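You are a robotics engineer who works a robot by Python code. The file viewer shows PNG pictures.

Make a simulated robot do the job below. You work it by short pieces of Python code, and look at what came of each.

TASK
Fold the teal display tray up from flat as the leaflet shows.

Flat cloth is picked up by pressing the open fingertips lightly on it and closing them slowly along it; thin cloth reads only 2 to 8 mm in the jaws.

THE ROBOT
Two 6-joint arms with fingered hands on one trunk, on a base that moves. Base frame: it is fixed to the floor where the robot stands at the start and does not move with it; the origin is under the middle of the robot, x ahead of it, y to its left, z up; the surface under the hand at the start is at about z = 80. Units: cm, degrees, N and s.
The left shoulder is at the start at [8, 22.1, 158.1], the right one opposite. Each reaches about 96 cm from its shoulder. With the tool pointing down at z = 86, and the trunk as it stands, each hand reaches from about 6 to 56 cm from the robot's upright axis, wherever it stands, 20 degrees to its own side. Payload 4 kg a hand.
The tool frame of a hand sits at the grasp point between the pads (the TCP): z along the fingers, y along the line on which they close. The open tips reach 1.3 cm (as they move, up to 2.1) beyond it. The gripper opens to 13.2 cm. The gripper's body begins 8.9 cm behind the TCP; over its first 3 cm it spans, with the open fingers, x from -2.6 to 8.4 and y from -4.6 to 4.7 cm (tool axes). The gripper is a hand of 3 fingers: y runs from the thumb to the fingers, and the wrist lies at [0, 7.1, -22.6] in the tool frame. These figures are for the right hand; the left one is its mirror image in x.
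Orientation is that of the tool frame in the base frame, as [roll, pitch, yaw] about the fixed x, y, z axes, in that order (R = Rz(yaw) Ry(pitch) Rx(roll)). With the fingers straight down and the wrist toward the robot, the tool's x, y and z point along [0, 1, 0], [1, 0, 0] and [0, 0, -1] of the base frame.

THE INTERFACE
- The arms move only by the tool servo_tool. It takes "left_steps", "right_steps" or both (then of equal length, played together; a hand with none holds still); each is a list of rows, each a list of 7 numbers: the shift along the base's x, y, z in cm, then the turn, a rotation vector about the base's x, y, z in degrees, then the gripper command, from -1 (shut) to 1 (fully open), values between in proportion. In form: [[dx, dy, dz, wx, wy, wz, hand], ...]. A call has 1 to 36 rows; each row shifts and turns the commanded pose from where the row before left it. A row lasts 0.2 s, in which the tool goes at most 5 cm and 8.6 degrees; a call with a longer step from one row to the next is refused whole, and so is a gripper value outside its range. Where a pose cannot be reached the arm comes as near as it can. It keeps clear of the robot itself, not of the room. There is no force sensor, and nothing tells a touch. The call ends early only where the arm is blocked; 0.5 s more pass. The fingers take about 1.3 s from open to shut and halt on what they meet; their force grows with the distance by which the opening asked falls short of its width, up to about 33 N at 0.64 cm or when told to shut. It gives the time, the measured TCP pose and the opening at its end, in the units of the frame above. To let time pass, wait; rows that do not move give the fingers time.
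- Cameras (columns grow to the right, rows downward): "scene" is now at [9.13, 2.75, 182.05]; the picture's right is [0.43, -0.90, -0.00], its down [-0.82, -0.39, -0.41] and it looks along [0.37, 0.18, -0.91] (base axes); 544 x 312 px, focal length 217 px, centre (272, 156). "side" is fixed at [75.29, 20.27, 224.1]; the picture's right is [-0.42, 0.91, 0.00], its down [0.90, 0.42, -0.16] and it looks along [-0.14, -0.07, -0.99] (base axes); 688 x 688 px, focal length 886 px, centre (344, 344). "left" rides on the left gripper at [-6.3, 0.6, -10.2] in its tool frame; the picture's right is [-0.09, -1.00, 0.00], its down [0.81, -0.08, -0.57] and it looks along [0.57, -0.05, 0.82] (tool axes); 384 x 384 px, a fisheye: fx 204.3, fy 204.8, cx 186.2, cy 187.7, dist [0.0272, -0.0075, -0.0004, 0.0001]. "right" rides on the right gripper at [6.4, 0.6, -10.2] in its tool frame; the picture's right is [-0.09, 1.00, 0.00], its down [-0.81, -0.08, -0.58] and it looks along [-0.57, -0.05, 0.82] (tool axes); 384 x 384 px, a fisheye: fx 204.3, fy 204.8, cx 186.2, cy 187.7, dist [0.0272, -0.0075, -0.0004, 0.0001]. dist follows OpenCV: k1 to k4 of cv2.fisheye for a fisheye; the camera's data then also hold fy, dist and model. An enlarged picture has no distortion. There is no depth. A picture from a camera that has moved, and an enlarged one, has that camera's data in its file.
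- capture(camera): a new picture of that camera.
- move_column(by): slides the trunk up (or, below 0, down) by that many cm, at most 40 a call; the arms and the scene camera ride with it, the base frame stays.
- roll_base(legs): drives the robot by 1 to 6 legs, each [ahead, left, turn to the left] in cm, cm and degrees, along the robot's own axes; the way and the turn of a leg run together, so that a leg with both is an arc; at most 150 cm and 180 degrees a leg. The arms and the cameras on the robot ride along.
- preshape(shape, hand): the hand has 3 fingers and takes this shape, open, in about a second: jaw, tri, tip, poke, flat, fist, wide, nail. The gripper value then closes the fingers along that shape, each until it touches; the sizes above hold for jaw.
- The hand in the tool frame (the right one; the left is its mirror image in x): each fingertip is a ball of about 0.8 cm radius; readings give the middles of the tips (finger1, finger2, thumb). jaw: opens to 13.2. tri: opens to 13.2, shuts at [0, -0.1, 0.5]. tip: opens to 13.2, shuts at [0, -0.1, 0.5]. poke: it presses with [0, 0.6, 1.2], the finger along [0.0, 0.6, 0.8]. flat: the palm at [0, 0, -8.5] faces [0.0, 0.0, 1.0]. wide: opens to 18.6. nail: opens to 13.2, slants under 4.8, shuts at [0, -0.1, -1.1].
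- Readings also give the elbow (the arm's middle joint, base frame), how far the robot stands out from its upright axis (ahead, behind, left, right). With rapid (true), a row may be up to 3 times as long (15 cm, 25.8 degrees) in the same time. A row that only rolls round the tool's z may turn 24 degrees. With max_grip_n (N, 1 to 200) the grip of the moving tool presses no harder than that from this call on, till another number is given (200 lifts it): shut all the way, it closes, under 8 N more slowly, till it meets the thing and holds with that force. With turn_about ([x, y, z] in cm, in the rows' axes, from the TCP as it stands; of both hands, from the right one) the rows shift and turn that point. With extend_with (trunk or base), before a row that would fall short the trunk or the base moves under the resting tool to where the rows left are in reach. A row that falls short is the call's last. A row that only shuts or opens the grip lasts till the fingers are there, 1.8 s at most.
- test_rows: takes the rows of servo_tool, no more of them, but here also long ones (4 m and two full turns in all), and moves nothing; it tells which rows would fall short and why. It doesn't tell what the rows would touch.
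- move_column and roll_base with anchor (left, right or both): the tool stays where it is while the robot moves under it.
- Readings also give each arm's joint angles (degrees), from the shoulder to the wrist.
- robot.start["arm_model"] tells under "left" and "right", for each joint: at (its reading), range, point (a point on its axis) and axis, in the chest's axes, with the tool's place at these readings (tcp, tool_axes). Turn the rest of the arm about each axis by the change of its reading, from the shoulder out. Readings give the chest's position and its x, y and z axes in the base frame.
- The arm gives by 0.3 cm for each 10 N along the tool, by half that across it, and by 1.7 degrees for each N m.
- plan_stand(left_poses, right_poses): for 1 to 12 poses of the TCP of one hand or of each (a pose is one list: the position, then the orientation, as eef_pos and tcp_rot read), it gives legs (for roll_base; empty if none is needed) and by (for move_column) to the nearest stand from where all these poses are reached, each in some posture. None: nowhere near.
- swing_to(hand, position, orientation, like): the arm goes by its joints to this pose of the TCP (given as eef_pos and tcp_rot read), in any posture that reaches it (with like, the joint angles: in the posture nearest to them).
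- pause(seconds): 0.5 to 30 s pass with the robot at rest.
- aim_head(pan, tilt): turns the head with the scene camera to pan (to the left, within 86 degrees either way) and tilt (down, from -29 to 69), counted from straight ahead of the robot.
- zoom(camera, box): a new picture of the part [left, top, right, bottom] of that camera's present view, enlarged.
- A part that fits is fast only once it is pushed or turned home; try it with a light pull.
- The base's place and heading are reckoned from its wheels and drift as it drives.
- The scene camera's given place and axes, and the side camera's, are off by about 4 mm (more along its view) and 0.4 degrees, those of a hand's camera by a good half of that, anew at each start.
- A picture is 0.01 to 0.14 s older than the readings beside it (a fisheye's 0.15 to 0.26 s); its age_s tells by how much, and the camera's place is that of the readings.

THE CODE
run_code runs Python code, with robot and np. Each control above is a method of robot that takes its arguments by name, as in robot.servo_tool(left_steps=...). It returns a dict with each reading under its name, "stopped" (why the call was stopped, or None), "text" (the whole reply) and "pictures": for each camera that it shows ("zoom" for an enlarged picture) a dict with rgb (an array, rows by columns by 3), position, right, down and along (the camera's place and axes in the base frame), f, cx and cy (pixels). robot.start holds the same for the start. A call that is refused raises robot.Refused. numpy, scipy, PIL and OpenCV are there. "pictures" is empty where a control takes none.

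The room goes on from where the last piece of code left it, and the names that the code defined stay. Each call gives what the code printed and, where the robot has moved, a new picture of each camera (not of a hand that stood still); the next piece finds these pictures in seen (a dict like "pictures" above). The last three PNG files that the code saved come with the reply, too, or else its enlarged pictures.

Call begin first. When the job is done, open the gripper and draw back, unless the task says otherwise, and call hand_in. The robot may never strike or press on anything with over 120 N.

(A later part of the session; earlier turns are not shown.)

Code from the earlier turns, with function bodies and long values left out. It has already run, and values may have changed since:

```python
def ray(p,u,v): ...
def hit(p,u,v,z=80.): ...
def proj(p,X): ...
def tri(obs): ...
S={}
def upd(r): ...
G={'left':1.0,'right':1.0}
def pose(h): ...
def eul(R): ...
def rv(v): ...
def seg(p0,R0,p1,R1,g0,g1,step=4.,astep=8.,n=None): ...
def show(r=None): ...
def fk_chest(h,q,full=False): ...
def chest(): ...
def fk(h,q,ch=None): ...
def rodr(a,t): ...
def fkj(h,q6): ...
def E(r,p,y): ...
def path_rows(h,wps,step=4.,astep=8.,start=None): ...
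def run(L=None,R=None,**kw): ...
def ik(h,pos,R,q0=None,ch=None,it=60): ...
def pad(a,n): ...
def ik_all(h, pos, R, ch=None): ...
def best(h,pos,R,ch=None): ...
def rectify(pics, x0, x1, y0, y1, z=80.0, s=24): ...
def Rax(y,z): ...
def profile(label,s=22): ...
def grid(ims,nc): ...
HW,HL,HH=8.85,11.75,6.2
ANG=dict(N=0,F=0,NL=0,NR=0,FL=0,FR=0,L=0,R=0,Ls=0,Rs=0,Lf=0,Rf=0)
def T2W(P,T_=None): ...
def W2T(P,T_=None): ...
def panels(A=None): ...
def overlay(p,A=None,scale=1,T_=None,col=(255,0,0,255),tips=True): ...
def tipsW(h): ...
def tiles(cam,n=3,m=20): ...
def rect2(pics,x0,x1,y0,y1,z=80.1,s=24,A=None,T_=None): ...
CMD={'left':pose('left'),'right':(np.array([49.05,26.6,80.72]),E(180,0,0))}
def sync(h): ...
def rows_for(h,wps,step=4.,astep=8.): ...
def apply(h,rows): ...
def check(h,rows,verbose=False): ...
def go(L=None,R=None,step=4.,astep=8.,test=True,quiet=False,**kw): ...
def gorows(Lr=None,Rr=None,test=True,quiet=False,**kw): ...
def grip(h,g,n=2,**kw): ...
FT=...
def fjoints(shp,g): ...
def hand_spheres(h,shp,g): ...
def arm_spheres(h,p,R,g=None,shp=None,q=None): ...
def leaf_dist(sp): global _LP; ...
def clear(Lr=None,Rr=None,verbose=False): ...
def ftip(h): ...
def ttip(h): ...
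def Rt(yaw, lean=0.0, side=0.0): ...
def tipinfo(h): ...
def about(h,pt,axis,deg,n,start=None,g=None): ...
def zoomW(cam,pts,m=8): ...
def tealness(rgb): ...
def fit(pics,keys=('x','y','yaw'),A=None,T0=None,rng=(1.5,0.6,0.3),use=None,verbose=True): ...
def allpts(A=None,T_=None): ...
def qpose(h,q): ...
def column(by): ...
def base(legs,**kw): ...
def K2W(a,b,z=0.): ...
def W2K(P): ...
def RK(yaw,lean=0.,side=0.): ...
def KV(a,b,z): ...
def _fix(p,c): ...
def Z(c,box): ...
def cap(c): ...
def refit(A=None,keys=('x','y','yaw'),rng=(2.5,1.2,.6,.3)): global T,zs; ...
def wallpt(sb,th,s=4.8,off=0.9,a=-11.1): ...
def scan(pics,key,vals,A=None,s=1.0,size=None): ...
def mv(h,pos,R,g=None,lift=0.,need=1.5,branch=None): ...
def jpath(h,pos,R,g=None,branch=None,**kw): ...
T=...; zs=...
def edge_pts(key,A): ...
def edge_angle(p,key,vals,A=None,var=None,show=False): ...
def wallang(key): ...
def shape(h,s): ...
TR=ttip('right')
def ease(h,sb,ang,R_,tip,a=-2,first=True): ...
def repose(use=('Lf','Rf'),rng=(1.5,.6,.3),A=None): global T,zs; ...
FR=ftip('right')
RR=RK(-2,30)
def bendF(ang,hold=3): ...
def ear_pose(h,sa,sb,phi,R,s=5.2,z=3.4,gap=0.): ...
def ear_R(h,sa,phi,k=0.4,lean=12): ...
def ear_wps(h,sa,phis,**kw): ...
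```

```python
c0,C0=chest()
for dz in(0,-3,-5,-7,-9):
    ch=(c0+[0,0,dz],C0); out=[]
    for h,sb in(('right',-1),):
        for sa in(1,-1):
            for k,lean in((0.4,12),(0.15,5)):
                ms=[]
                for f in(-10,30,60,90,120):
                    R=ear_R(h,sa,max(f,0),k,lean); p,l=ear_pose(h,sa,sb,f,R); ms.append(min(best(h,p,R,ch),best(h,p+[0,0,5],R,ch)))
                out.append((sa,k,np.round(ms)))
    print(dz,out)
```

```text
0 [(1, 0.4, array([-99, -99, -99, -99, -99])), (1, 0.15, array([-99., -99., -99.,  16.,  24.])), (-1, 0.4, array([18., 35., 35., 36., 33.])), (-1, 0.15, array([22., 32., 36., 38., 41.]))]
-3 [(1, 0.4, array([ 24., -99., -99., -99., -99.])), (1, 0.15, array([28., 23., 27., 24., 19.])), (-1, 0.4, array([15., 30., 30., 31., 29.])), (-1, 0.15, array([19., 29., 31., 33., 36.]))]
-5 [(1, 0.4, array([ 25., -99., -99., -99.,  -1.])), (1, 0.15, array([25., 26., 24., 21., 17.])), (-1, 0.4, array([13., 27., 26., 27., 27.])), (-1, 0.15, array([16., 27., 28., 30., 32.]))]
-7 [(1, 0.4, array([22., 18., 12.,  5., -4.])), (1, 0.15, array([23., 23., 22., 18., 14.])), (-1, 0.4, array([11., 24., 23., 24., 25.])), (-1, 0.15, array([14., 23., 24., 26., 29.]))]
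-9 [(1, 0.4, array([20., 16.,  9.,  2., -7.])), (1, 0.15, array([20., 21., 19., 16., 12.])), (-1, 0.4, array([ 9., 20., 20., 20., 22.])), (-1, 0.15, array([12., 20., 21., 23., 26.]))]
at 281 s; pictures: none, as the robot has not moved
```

```python
go(L=[(CMD['left'][0]+[0,0,7],None)],R=[(CMD['right'][0]+KV(0,-1,9),None)],quiet=True)
column(-4)
def settle(h):
    # take out the reading noise from the commanded pose
    pass
go(L=[(K2W(-1,2.5,3),RK(-90),0.3,4)],quiet=True)
go(L=[(K2W(-1,2.5,0.75),None,None,4)])
kw=dict(k=0.15,lean=5)
w=ear_wps('right',1,[-15]+list(range(0,119,8))+[118],**kw)
Rr=rows_for('right',[(w[0][0]+[0,0,6],w[0][1])]+w,step=3); res=clear(None,Rr)
assert res['arms'][0]>1 and res['right leaflet'][0]>1.5
gorows(None,Rr)
upd(robot.pause(seconds=2))
ims=[overlay(zoomW('side',[K2W(21,-12,0),K2W(0,10,6),K2W(21,10,0),K2W(0,-12,0)],5),{'FL':118}),overlay(cap('right'),{'FL':118},scale=688/384)]
w=ear_wps('right',1,[108,98,88,78,68],**kw)
go(R=w+[(w[-1][0]+[0,0,6],None)],quiet=True)
repose()
def earang(key,vals=np.arange(30,130,.5)):
    sa=1 if key[1]=='L' else -1; sb=1 if key[0]=='N' else -1
    zc=zoomW('side',[K2W(sa*20,sb*9,6),K2W(sa*6,0,6),K2W(sa*20,0,6),K2W(sa*6,sb*9,6)],6); a,s_=edge_angle(zc,key,vals); print(key,round(a,1),round(s_,2)); return a,zc
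a,zc=earang('FL'); ims+=[overlay(zc,{'FL':a}),overlay(cap('right'),{'FL':a},scale=688/384)]
grid(ims,2).save('a.png')
```

```text
chest [-14.34, 34.44, 149.16]
left at [28.71 39.05 81.53] lag [-0.1   0.05  0.68] rot [ 0.06  0.22 -0.19] w 8.52 q [ -36.8   -2.4   86.3  -32.1  -57.7 -124.4]
{'right leaflet': (6.6, 'wrist', 0), 'right table': (2.7, 'f1tip', 7), 'right joint': (13.4, '', 0), 'arms': (5.1, 'palm/palm', 23)}
right at [40.9  37.98 85.1 ] lag [ 0.01  0.14 -0.22] rot [-0.45 -0.02  0.01] w 0.0 q [-15.1  26.9  52.1  43.7 -89.5  74.9]
fit {'x': 30.3, 'y': 36.72, 'yaw': -77.96} n 68 inl 55
FL 74.1 0.11
at 296 s; pictures: scene, right, left, side, a.png
```

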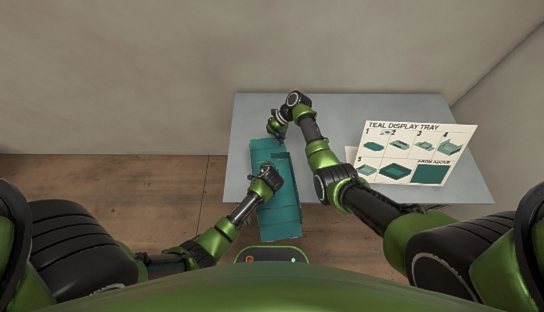

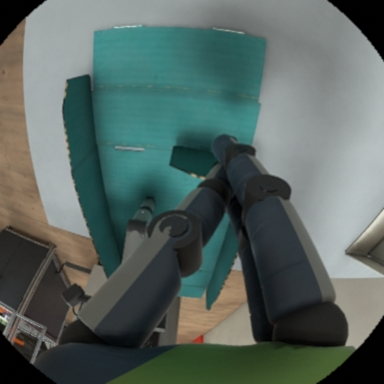

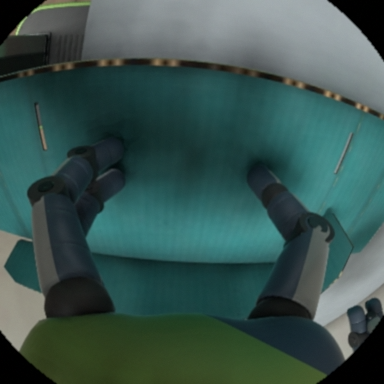

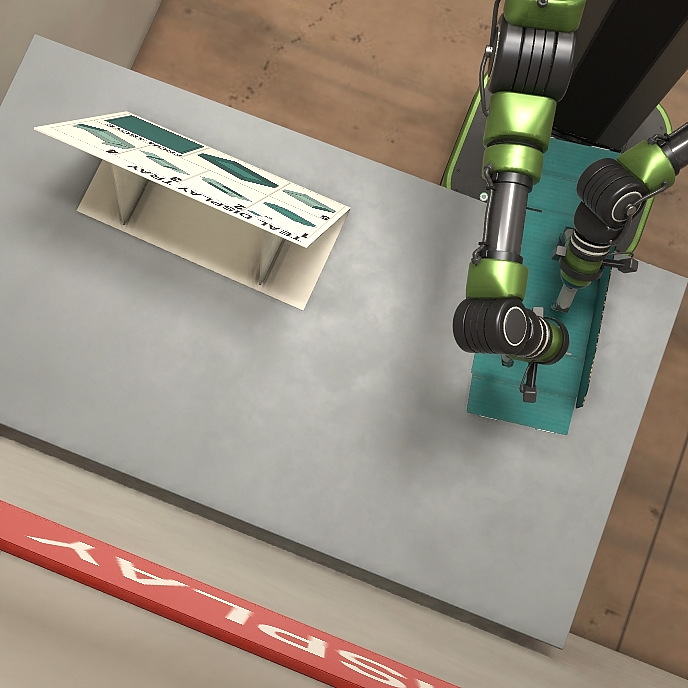

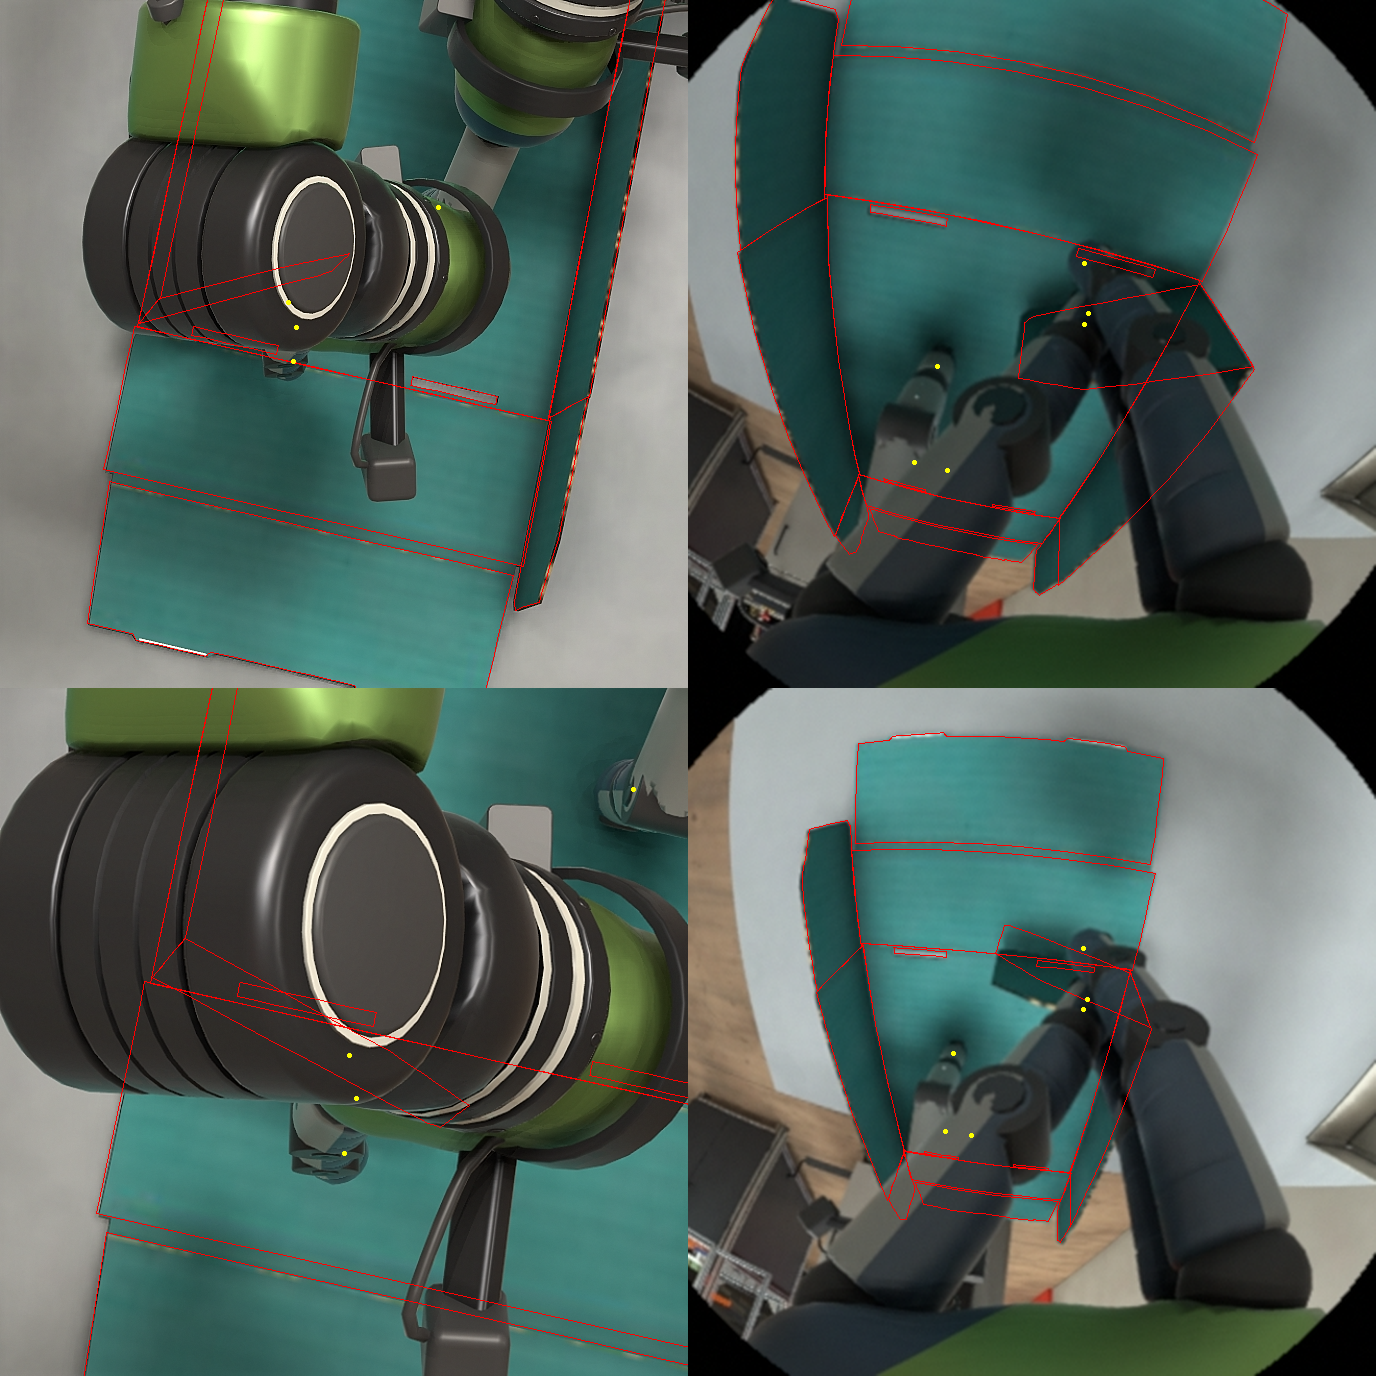

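```python
ANG['FL']=90
ims=[overlay(Z('right',[130,110,290,230]),scale=688/384)]
go(R=[(CMD['right'][0]+[0,0,2],None),(K2W(8,-13,13),RK(0,10))],quiet=True)
go(L=[(CMD['left'][0]+[0,0,2],None,None,2),(K2W(4,3,3),RK(-90))],quiet=True)
go(L=[(K2W(4,3,0.75),None,None,4)])
kw=dict(k=0.35,lean=10)
w=ear_wps('right',-1,[-15]+list(range(0,119,8))+[118],**kw)
Rr=rows_for('right',[(w[0][0]+[0,0,6],w[0][1])]+w,step=3); res=clear(None,Rr)
assert res['arms'][0]>1 and res['right leaflet'][0]>1.5
gorows(None,Rr)
upd(robot.pause(seconds=2))
ims.append(overlay(cap('right'),{'FR':118},scale=688/384))
w=ear_wps('right',-1,[108,98,88,78,68],**kw)
go(R=w+[(w[-1][0]+[0,0,6],None)],quiet=True)
repose()
ims+=[overlay(zs,{'FR':90}),overlay(cap('right'),{'FR':90},scale=688/384)]
grid(ims,2).save('a.png')
```

```text
left at [33.78 40.49 81.54] lag [0.2  0.01 0.69] rot [-0.02  0.1  -0.04] w 8.48 q [ -31.1    3.    80.2  -30.   -54.2 -129.4]
{'right leaflet': (10.1, 'wrist', 0), 'right table': (2.7, 'f1tip', 10), 'right joint': (11.3, '', 4), 'arms': (1.6, 'wrist/palm', 26)}
right at [21.21 32.89 85.36] lag [ 0.03 -0.05 -0.15] rot [0.1  0.17 0.26] w 0.0 q [-22.6 -21.6 106.9  36.2 -47.2 129.7]
fit {'x': 30.32, 'y': 36.73, 'yaw': -78.01} n 76 inl 60
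at 311 s; pictures: scene, right, left, side, a.png
```

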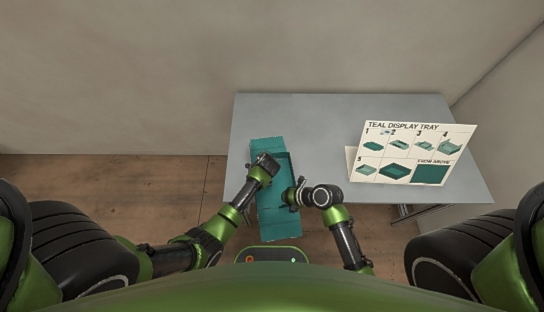

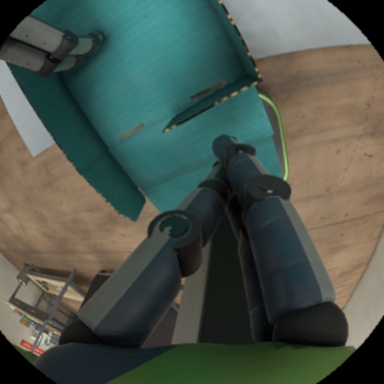

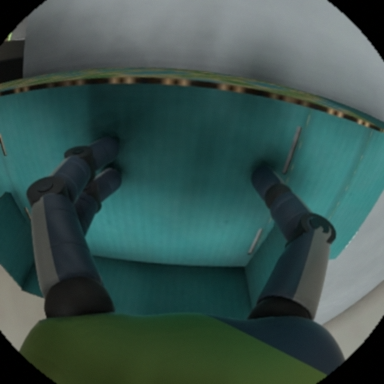

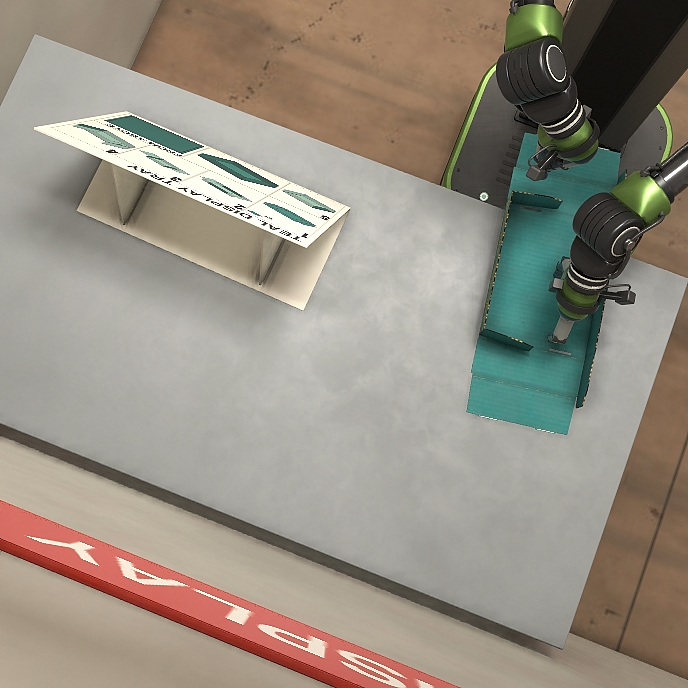

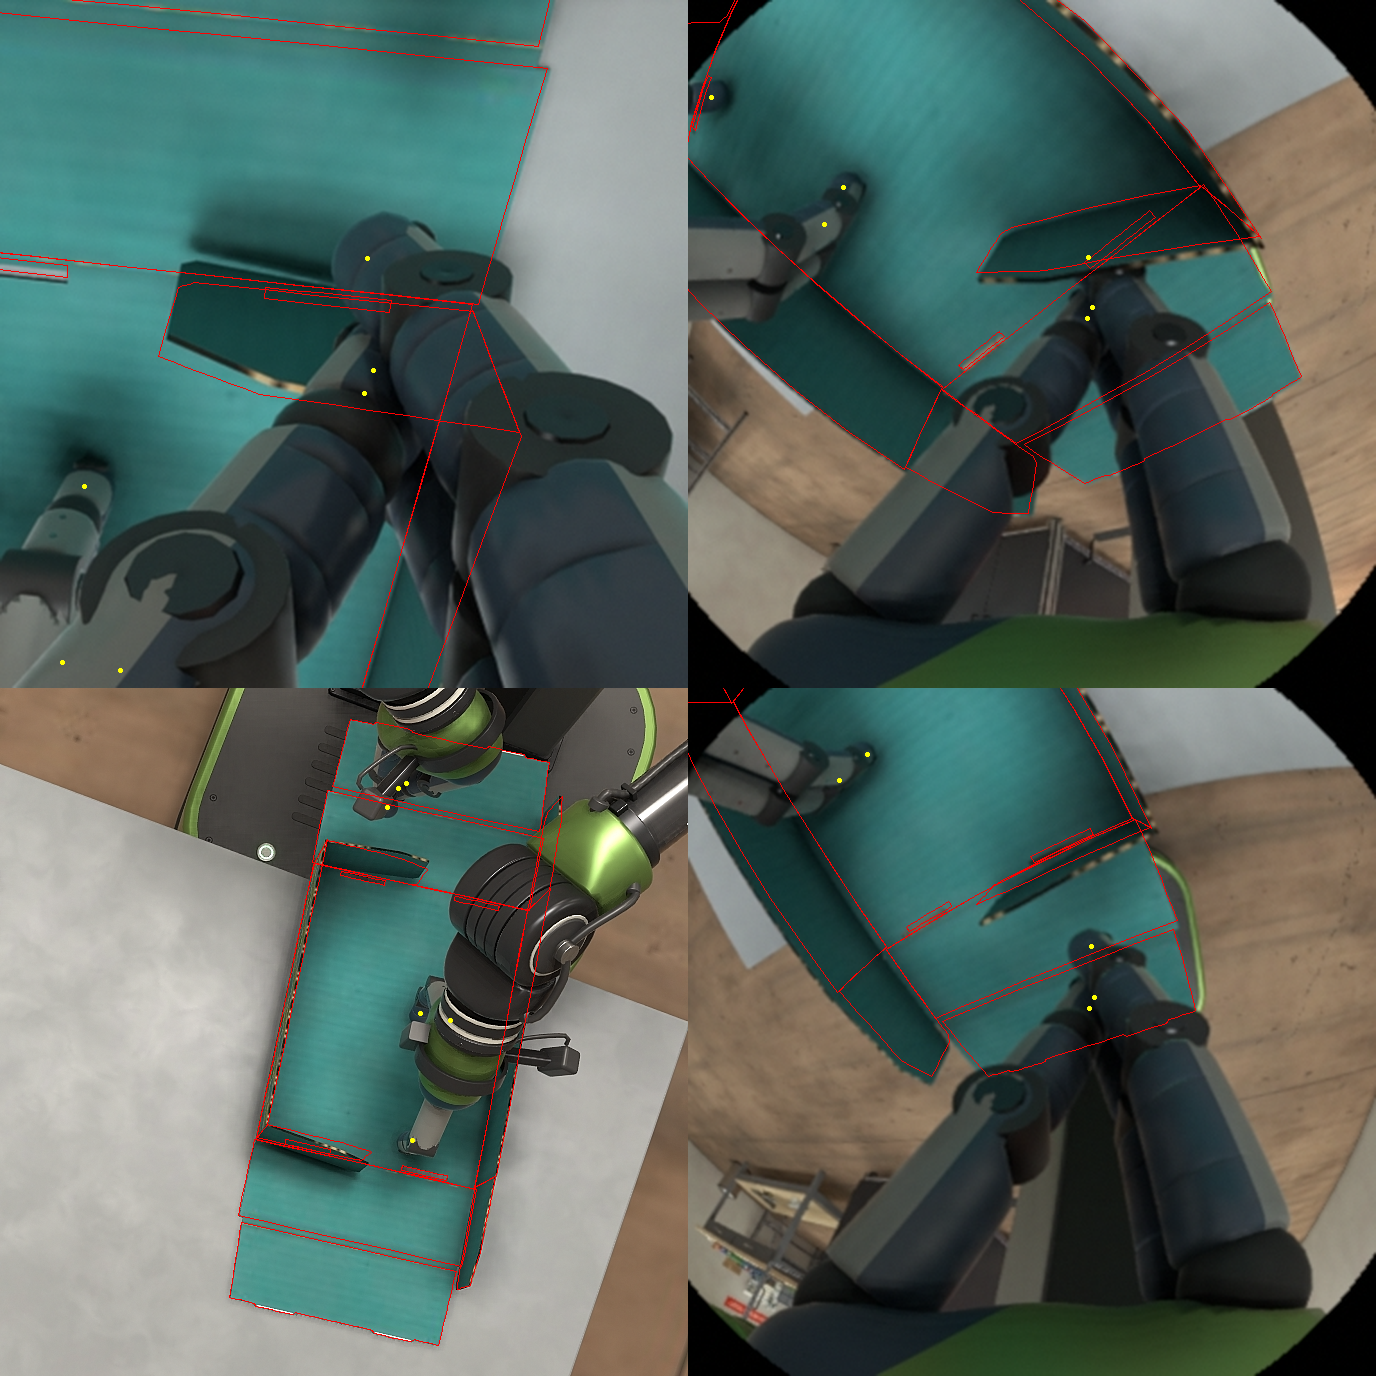

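```python
a1,_=earang('FL'); a2,_=earang('FR')
def bend_ear(h,sa,ang,start=70,hold=2,**kw):
    w=ear_wps(h,sa,[start]+list(np.linspace(start+10,ang,max(3,int((ang-start)/8)))),**kw)
    rows=rows_for(h,[(w[0][0]+[0,0,6],w[0][1])]+w,step=3); res=clear(rows,None) if h=='left' else clear(None,rows)
    assert res['arms'][0]>0.8 and res[h+' leaflet'][0]>1.5
    (gorows(rows,None,quiet=True) if h=='left' else gorows(None,rows,quiet=True))
    upd(robot.pause(seconds=hold))
    w=ear_wps(h,sa,np.linspace(ang-10,68,5),**kw)
    go(**{'L' if h=='left' else 'R':w+[(w[-1][0]+[0,0,6],None)]},quiet=True)
go(L=[(CMD['left'][0]+[0,0,2],None,None,2),(K2W(5.2,3.6,3),RK(-90))],quiet=True)
go(L=[(K2W(5.2,3.6,0.75),None,None,4)],quiet=True)
bend_ear('right',-1,127,k=0.35,lean=12)
repose(); ANG['FR'],zc=earang('FR'); overlay(zc).save('a.png')
```

```text
FL 83.5 0.37
FR 85.8 0.44
{'right leaflet': (25.6, 'cam', 9), 'right table': (2.7, 'f1tip', 2), 'right joint': (27.3, '', 0), 'arms': (2.6, 'wrist/palm', 9)}
fit {'x': 30.33, 'y': 36.72, 'yaw': -77.99} n 76 inl 59
FR 94.8 0.41
at 320 s; pictures: scene, left, side, a.png
```

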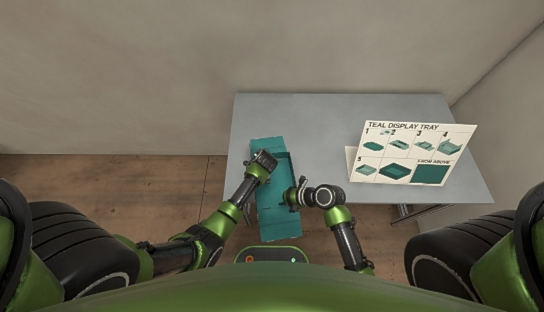

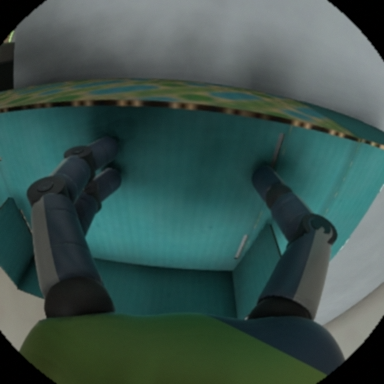

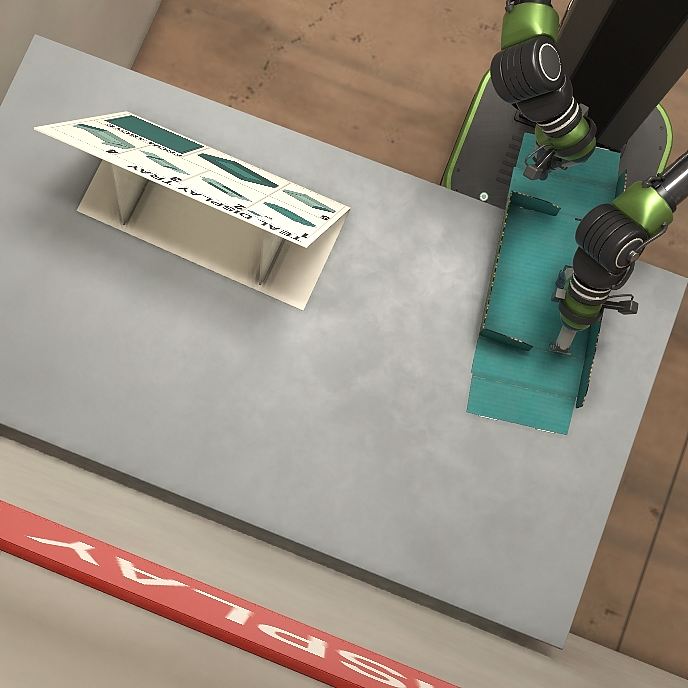

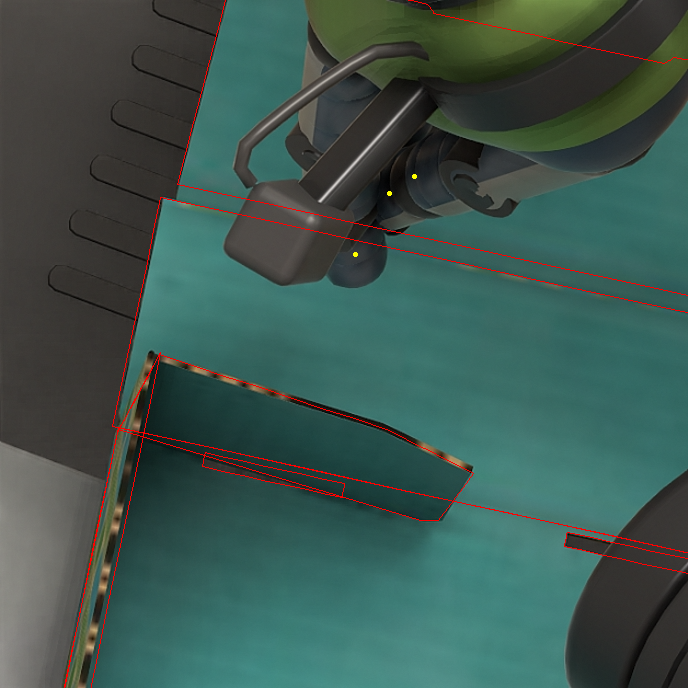

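```python
go(R=[(K2W(-12,-13,12),RK(-10,10)),(K2W(8,-13,13),RK(0,10))],quiet=True)
go(L=[(CMD['left'][0]+[0,0,2],None,None,2),(K2W(-1.5,3,3),RK(-90))],quiet=True)
go(L=[(K2W(-1.5,3,0.75),None,None,4)],quiet=True)
bend_ear('right',1,125,k=0.15,lean=5)
go(R=[(CMD['right'][0]+[0,0,2],None),(K2W(4,-17,14),RK(0,10))],quiet=True)
repose(); ANG['FL'],zc=earang('FL'); ANG['F']=wallang('F'); ANG['N']=wallang('N'); overlay(zs).save('a.png')
```

```text
{'right leaflet': (11.1, 'wrist', 0), 'right table': (2.7, 'f1tip', 6), 'right joint': (15.6, '', 0), 'arms': (5.1, 'palm/palm', 12)}
fit {'x': 30.05, 'y': 36.64, 'yaw': -77.79} n 87 inl 75
FL 88.8 0.37
F 86.4 0.43
N 90.4 0.39
at 335 s; pictures: scene, right, left, side, a.png
```

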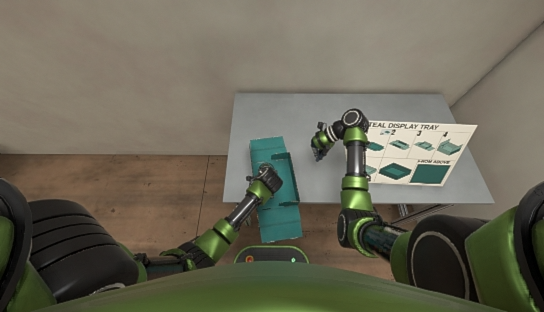

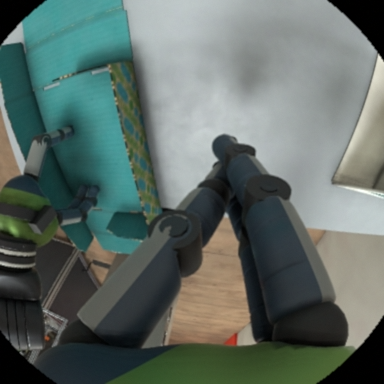

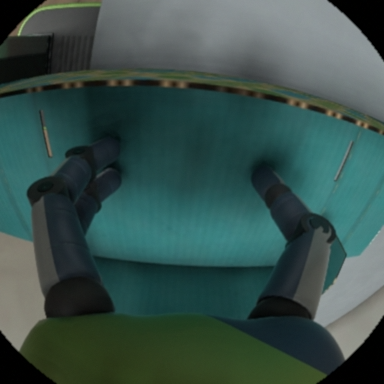

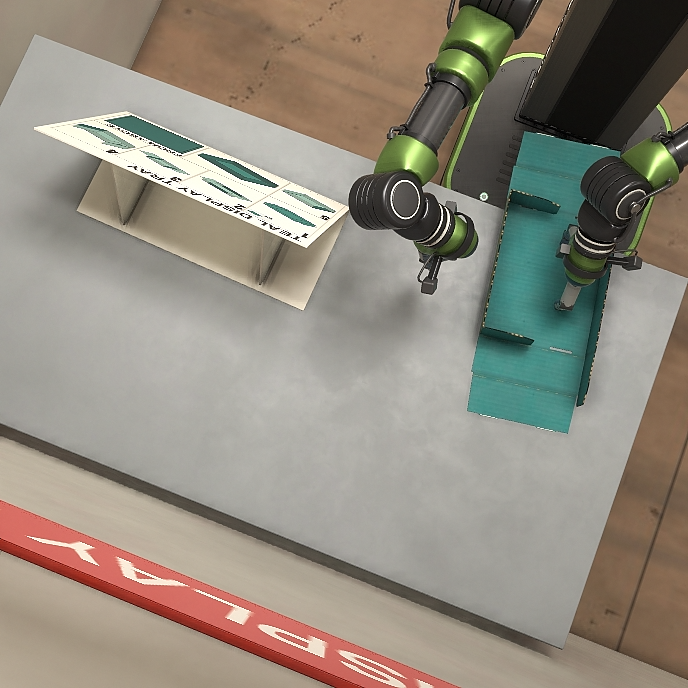

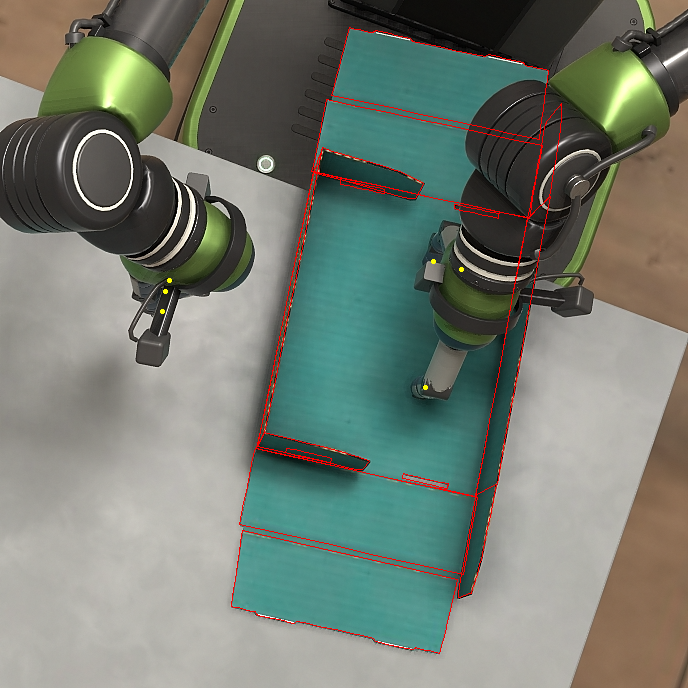

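```python
go(L=[(CMD['left'][0]+[0,0,3],None),(K2W(-1.5,4,14),None)],quiet=True)
shape('right','jaw'); grip('right',0.05,n=3)
Lr=jpath('left',K2W(-15,14,13),RK(185,8),lift=3); res=clear(Lr)
assert res['left table'][0]>8 and res['left joint'][0]>0 and res['arms'][0]>2
gorows(Lr)
shape('left','flat'); grip('left',1.0,n=4); FL=ftip('left'); print(S['left_fingertips'])
go(R=[(K2W(4.5,-1.2,12),RK(0)),(K2W(4.5,-1.2,3),None)],quiet=True)
go(R=[(K2W(4.5,-1.2,0.85),None,None,4)])
repose()
kw=dict(k=0.35,lean=10)
w=ear_wps('left',-1,[-15]+list(range(0,124,8))+[124],**kw)
Lr=rows_for('left',[(w[0][0]+[0,0,6],w[0][1])]+w,step=3); res=clear(Lr)
```

```text
right jaw [[1.22, 7.43, 0.54], [-1.16, 7.4, 0.61], [0.0, -7.61, 0.39]]
left jpath 42 rows; q [ -35.68   -5.36  110.26  -27.29  -75.5  -136.24] -> [ -3.87 -31.99 126.73  46.08 -80.62 105.28] box [12.43 34.95 93.06] [ 30.6   49.35 101.22]
{'left leaflet': (31.2, 'f1tip', 10), 'left table': (11.1, 'f1tip', 41), 'left joint': (20.3, '', 41), 'arms': (8.4, 'f1tip/th1', 13)}
left at [12.4  47.21 92.99] lag [-0.03  0.06 -0.11] rot [-0.09  0.29  0.29] w 8.61 q [ -4.3 -32.5 127.3  45.9 -80.2 105.9]
left flat [[-1.23, 2.32, 1.57], [1.24, 2.49, 1.52], [-0.02, 2.2, 0.17]]
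[[-1.23, 2.32, 1.57], [1.24, 2.49, 1.52], [-0.03, 2.18, 0.14]]
right at [34.64 36.63 81.61] lag [-0.06  0.21  0.66] rot [-0.2  -0.04 -0.21] w 6.87 q [-18.2  11.9  69.1  40.4 -76.7  92. ]
fit {'x': 30.1, 'y': 36.68, 'yaw': -77.86} n 73 inl 50
{'left leaflet': (35.9, 'th0', 19), 'left table': (2.6, 'f1tip', 3), 'left joint': (-9.0, '', 20), 'arms': (7.7, 'neck/fore', 20)}
at 356 s; pictures: scene, right, left, side, 575_zoom.png
```

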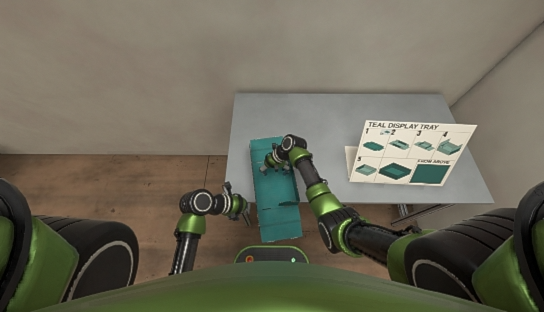

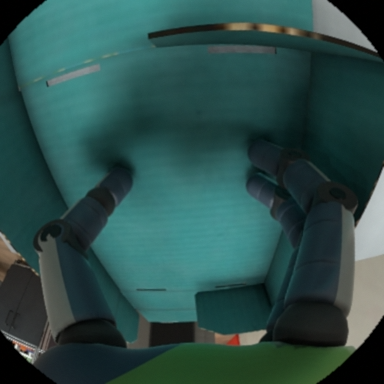

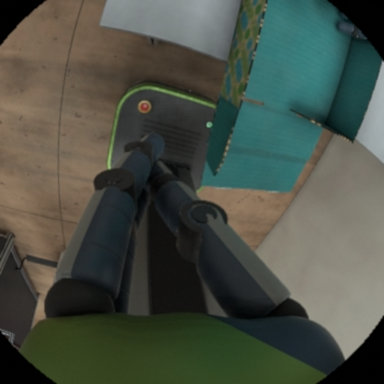

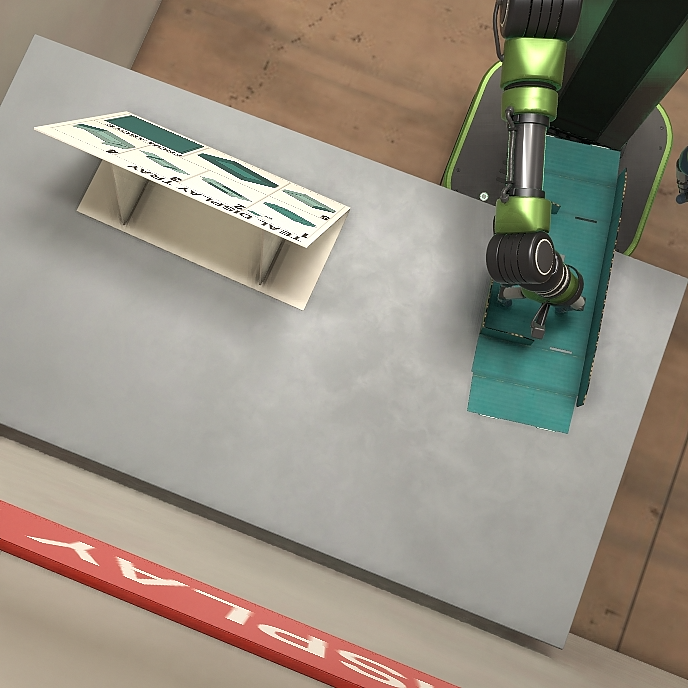

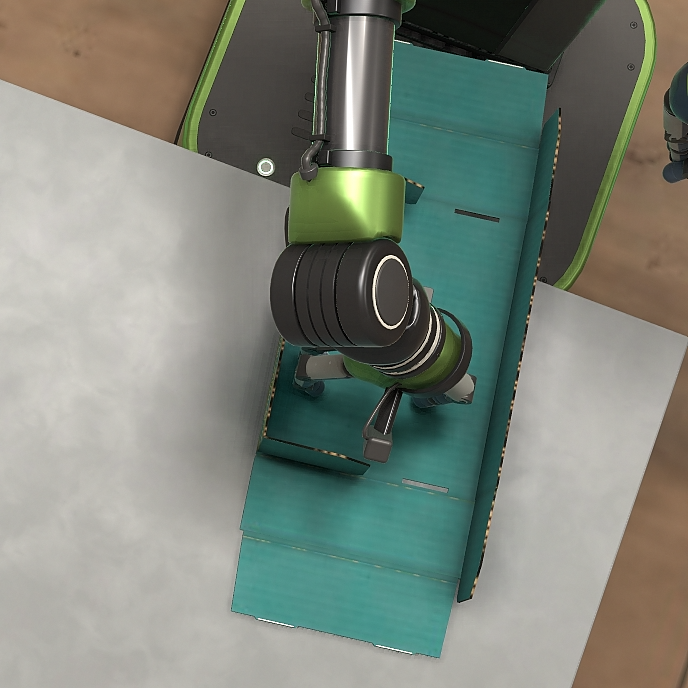

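```python
kw=dict(k=0.15,lean=10)
w=ear_wps('left',-1,[-15]+list(range(0,124,8))+[124],**kw)
Lr=rows_for('left',[(w[0][0]+[0,0,6],w[0][1])]+w,step=3); res=clear(Lr)
assert res['left joint'][0]>2 and res['arms'][0]>1
gorows(Lr); upd(robot.pause(seconds=2))
ims=[overlay(cap('left'),{'NR':124},scale=688/384)]
w=ear_wps('left',-1,np.linspace(114,68,5),**kw)
go(L=w+[(w[-1][0]+[0,0,6],None)],quiet=True)
repose(); ANG['NR'],zc=earang('NR'); ims.append(overlay(zc)); grid(ims,2).save('a.png')
```

```text
{'left leaflet': (35.4, 'th0', 20), 'left table': (2.6, 'f1tip', 3), 'left joint': (22.7, '', 0), 'arms': (5.7, 'cam/neck', 20)}
left at [20.12 35.85 85.27] lag [ 0.13  0.14 -0.17] rot [-0.05  0.09  0.16] w 0.0 q [-31.5 -18.4 104.5  33.9 -46.  133.6]
fit {'x': 30.13, 'y': 36.72, 'yaw': -77.91} n 57 inl 43
NR 89.7 0.45
at 365 s; pictures: scene, right, left, side, a.png
```

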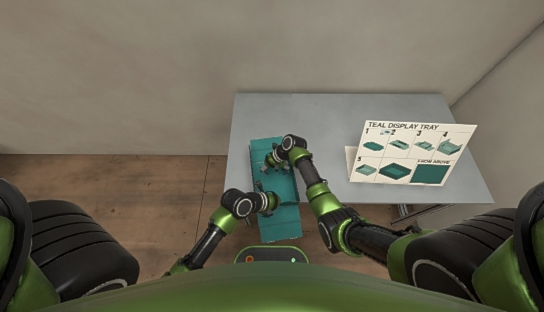

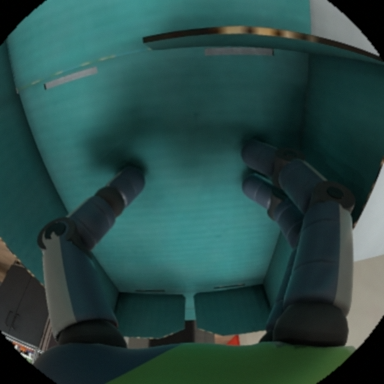

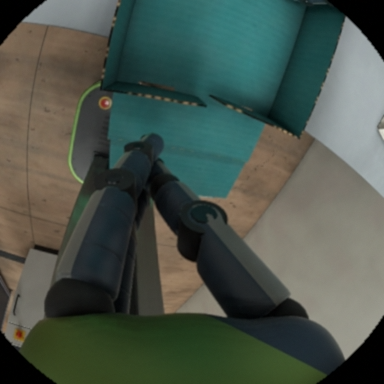

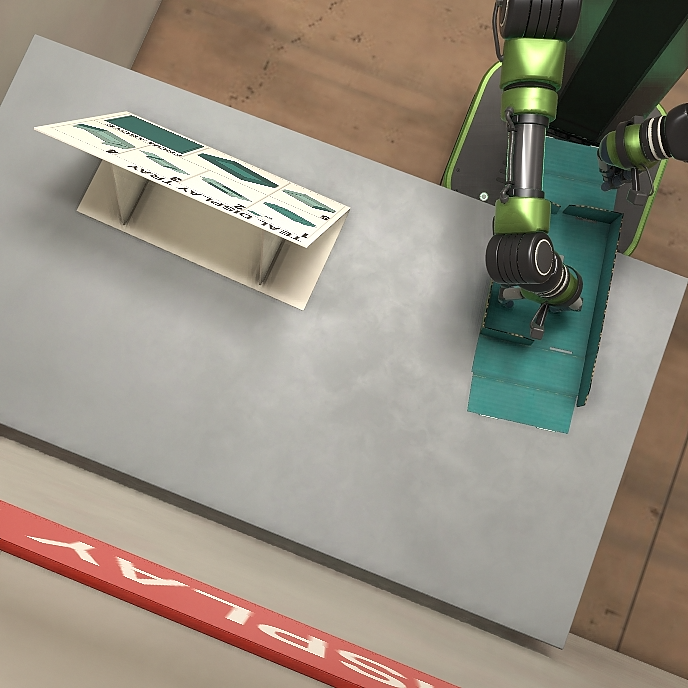

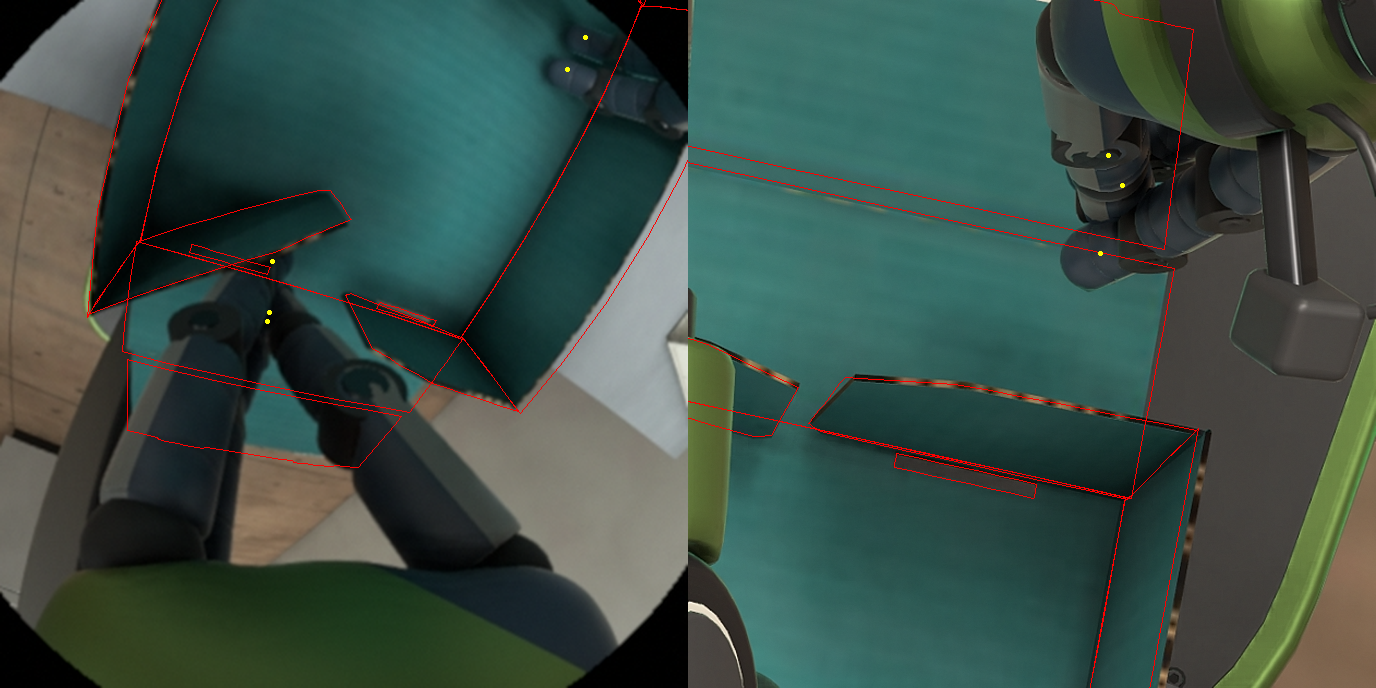

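```python
print(S['right_fingertips'],pose('right')[0]-CMD['right'][0])
go(L=[(K2W(-12,13,13),RK(185,10)),(K2W(10,14,13),RK(180,5))],quiet=True)
go(R=[(CMD['right'][0]+[0,0,2],None,None,2),(K2W(-3.5,-0.6,3),RK(0),0.3,4)],quiet=True)
go(R=[(K2W(-3.5,-0.6,0.85),None,None,4)])
kw=dict(k=0.15,lean=5)
w=ear_wps('left',1,[-15]+list(range(0,126,8))+[126],**kw)
Lr=rows_for('left',[(w[0][0]+[0,0,6],w[0][1])]+w,step=3); res=clear(Lr)
assert res['left joint'][0]>2 and res['arms'][0]>1
gorows(Lr); upd(robot.pause(seconds=2))
ims=[overlay(cap('left'),{'NL':126},scale=688/384)]
w=ear_wps('left',1,np.linspace(116,68,5),**kw)
go(L=w+[(w[-1][0]+[0,0,7],None),(K2W(4,18,14),RK(180,10))],quiet=True)
repose(); ANG['NL'],zc=earang('NL'); ANG['N']=wallang('N'); ims.append(overlay(zs)); grid(ims,2).save('a.png')
```

```text
[[1.23, 4.01, 0.49], [-1.21, 4.07, 0.53], [0.0, -3.57, 0.19]] [ 0.26 -0.    0.54]
right at [26.86 35.58 81.53] lag [0.03 0.18 0.58] rot [-0.43  0.11 -0.19] w 8.52 q [-21.3  -0.5  84.2  39.7 -77.   96.3]
{'left leaflet': (33.8, 'palm', 21), 'left table': (2.6, 'f1tip', 4), 'left joint': (25.0, '', 0), 'arms': (2.8, 'th0/cam', 21)}
left at [39.74 39.77 85.05] lag [ 0.29 -0.07 -0.2 ] rot [ 0.1  -0.01  0.31] w 0.0 q [-13.7  19.3  63.6  45.2 -82.8  87.3]
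fit {'x': 30.21, 'y': 36.67, 'yaw': -77.76} n 78 inl 61
NL 86.0 0.35
N 88.2 0.43
at 381 s; pictures: scene, right, left, side, a.png
```

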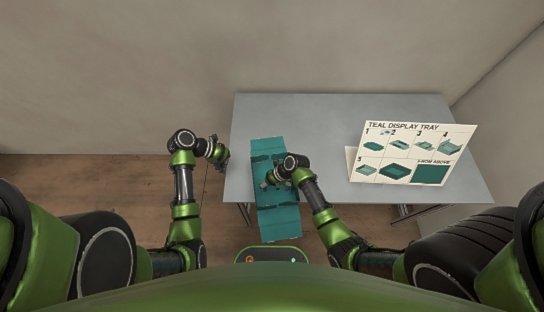

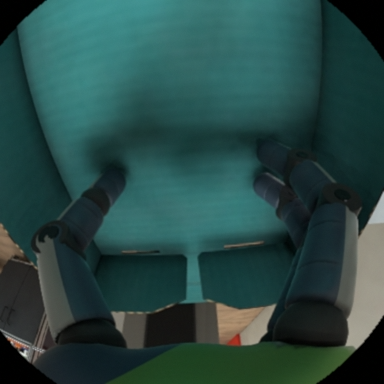

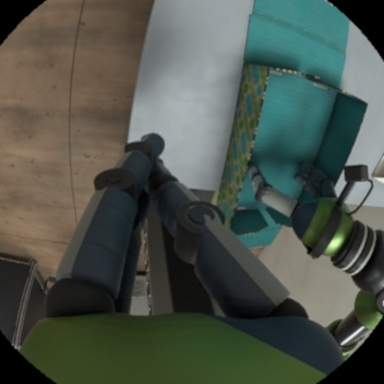

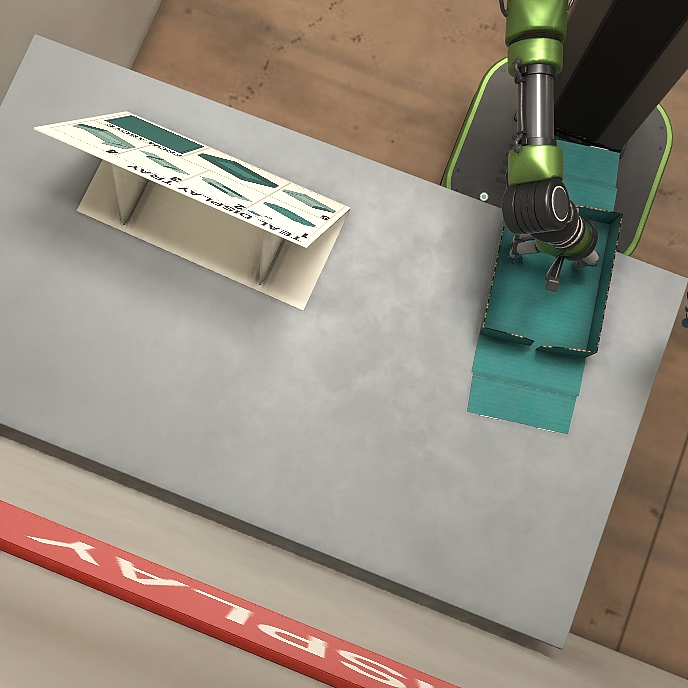

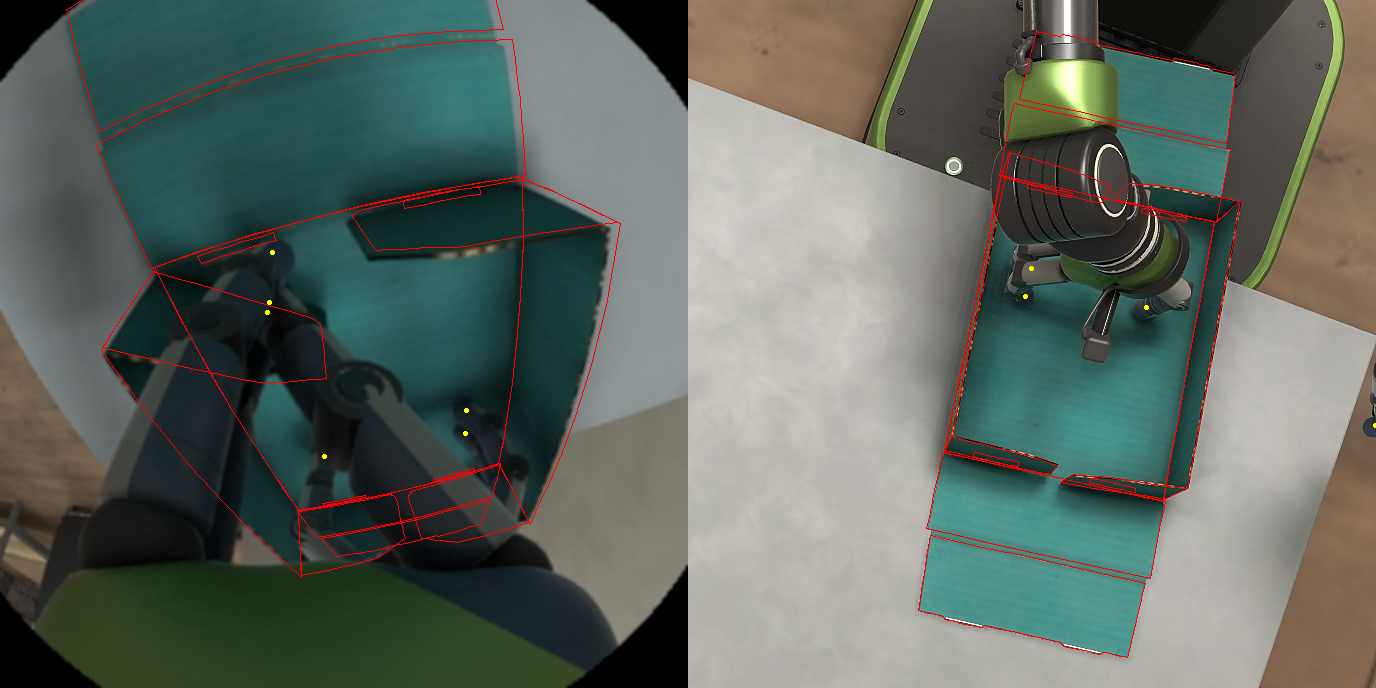

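```python
go(L=[(K2W(14,10,14),RK(175,5))],quiet=True)
bend_ear('left',1,130.5,k=0.15,lean=5)
go(L=[(CMD['left'][0]+[0,0,2],None),(K2W(4,18,14),RK(180,10))],R=[(CMD['right'][0]+[0,0,2],None,None,2),(CMD['right'][0]+[0,0,11],None),(K2W(-3,-16,14),RK(0,10))],quiet=True)
repose()
for k in('N','F'): ANG[k]=wallang(k)
for k in('NL','FL','NR','FR'): ANG[k],_=earang(k)
overlay(zs,scale=1.4).save('a.png')
```

```text
{'left leaflet': (33.7, 'palm', 10), 'left table': (2.6, 'f1tip', 4), 'left joint': (25.1, '', 0), 'arms': (2.4, 'th0/cam', 11)}
fit {'x': 30.21, 'y': 36.67, 'yaw': -77.75} n 98 inl 77
N 87.5 0.42
F 86.6 0.36
NL 93.8 0.3
FL 89.3 0.37
NR 90.6 0.43
FR 94.2 0.44
at 392 s; pictures: scene, right, left, side, a.png
```

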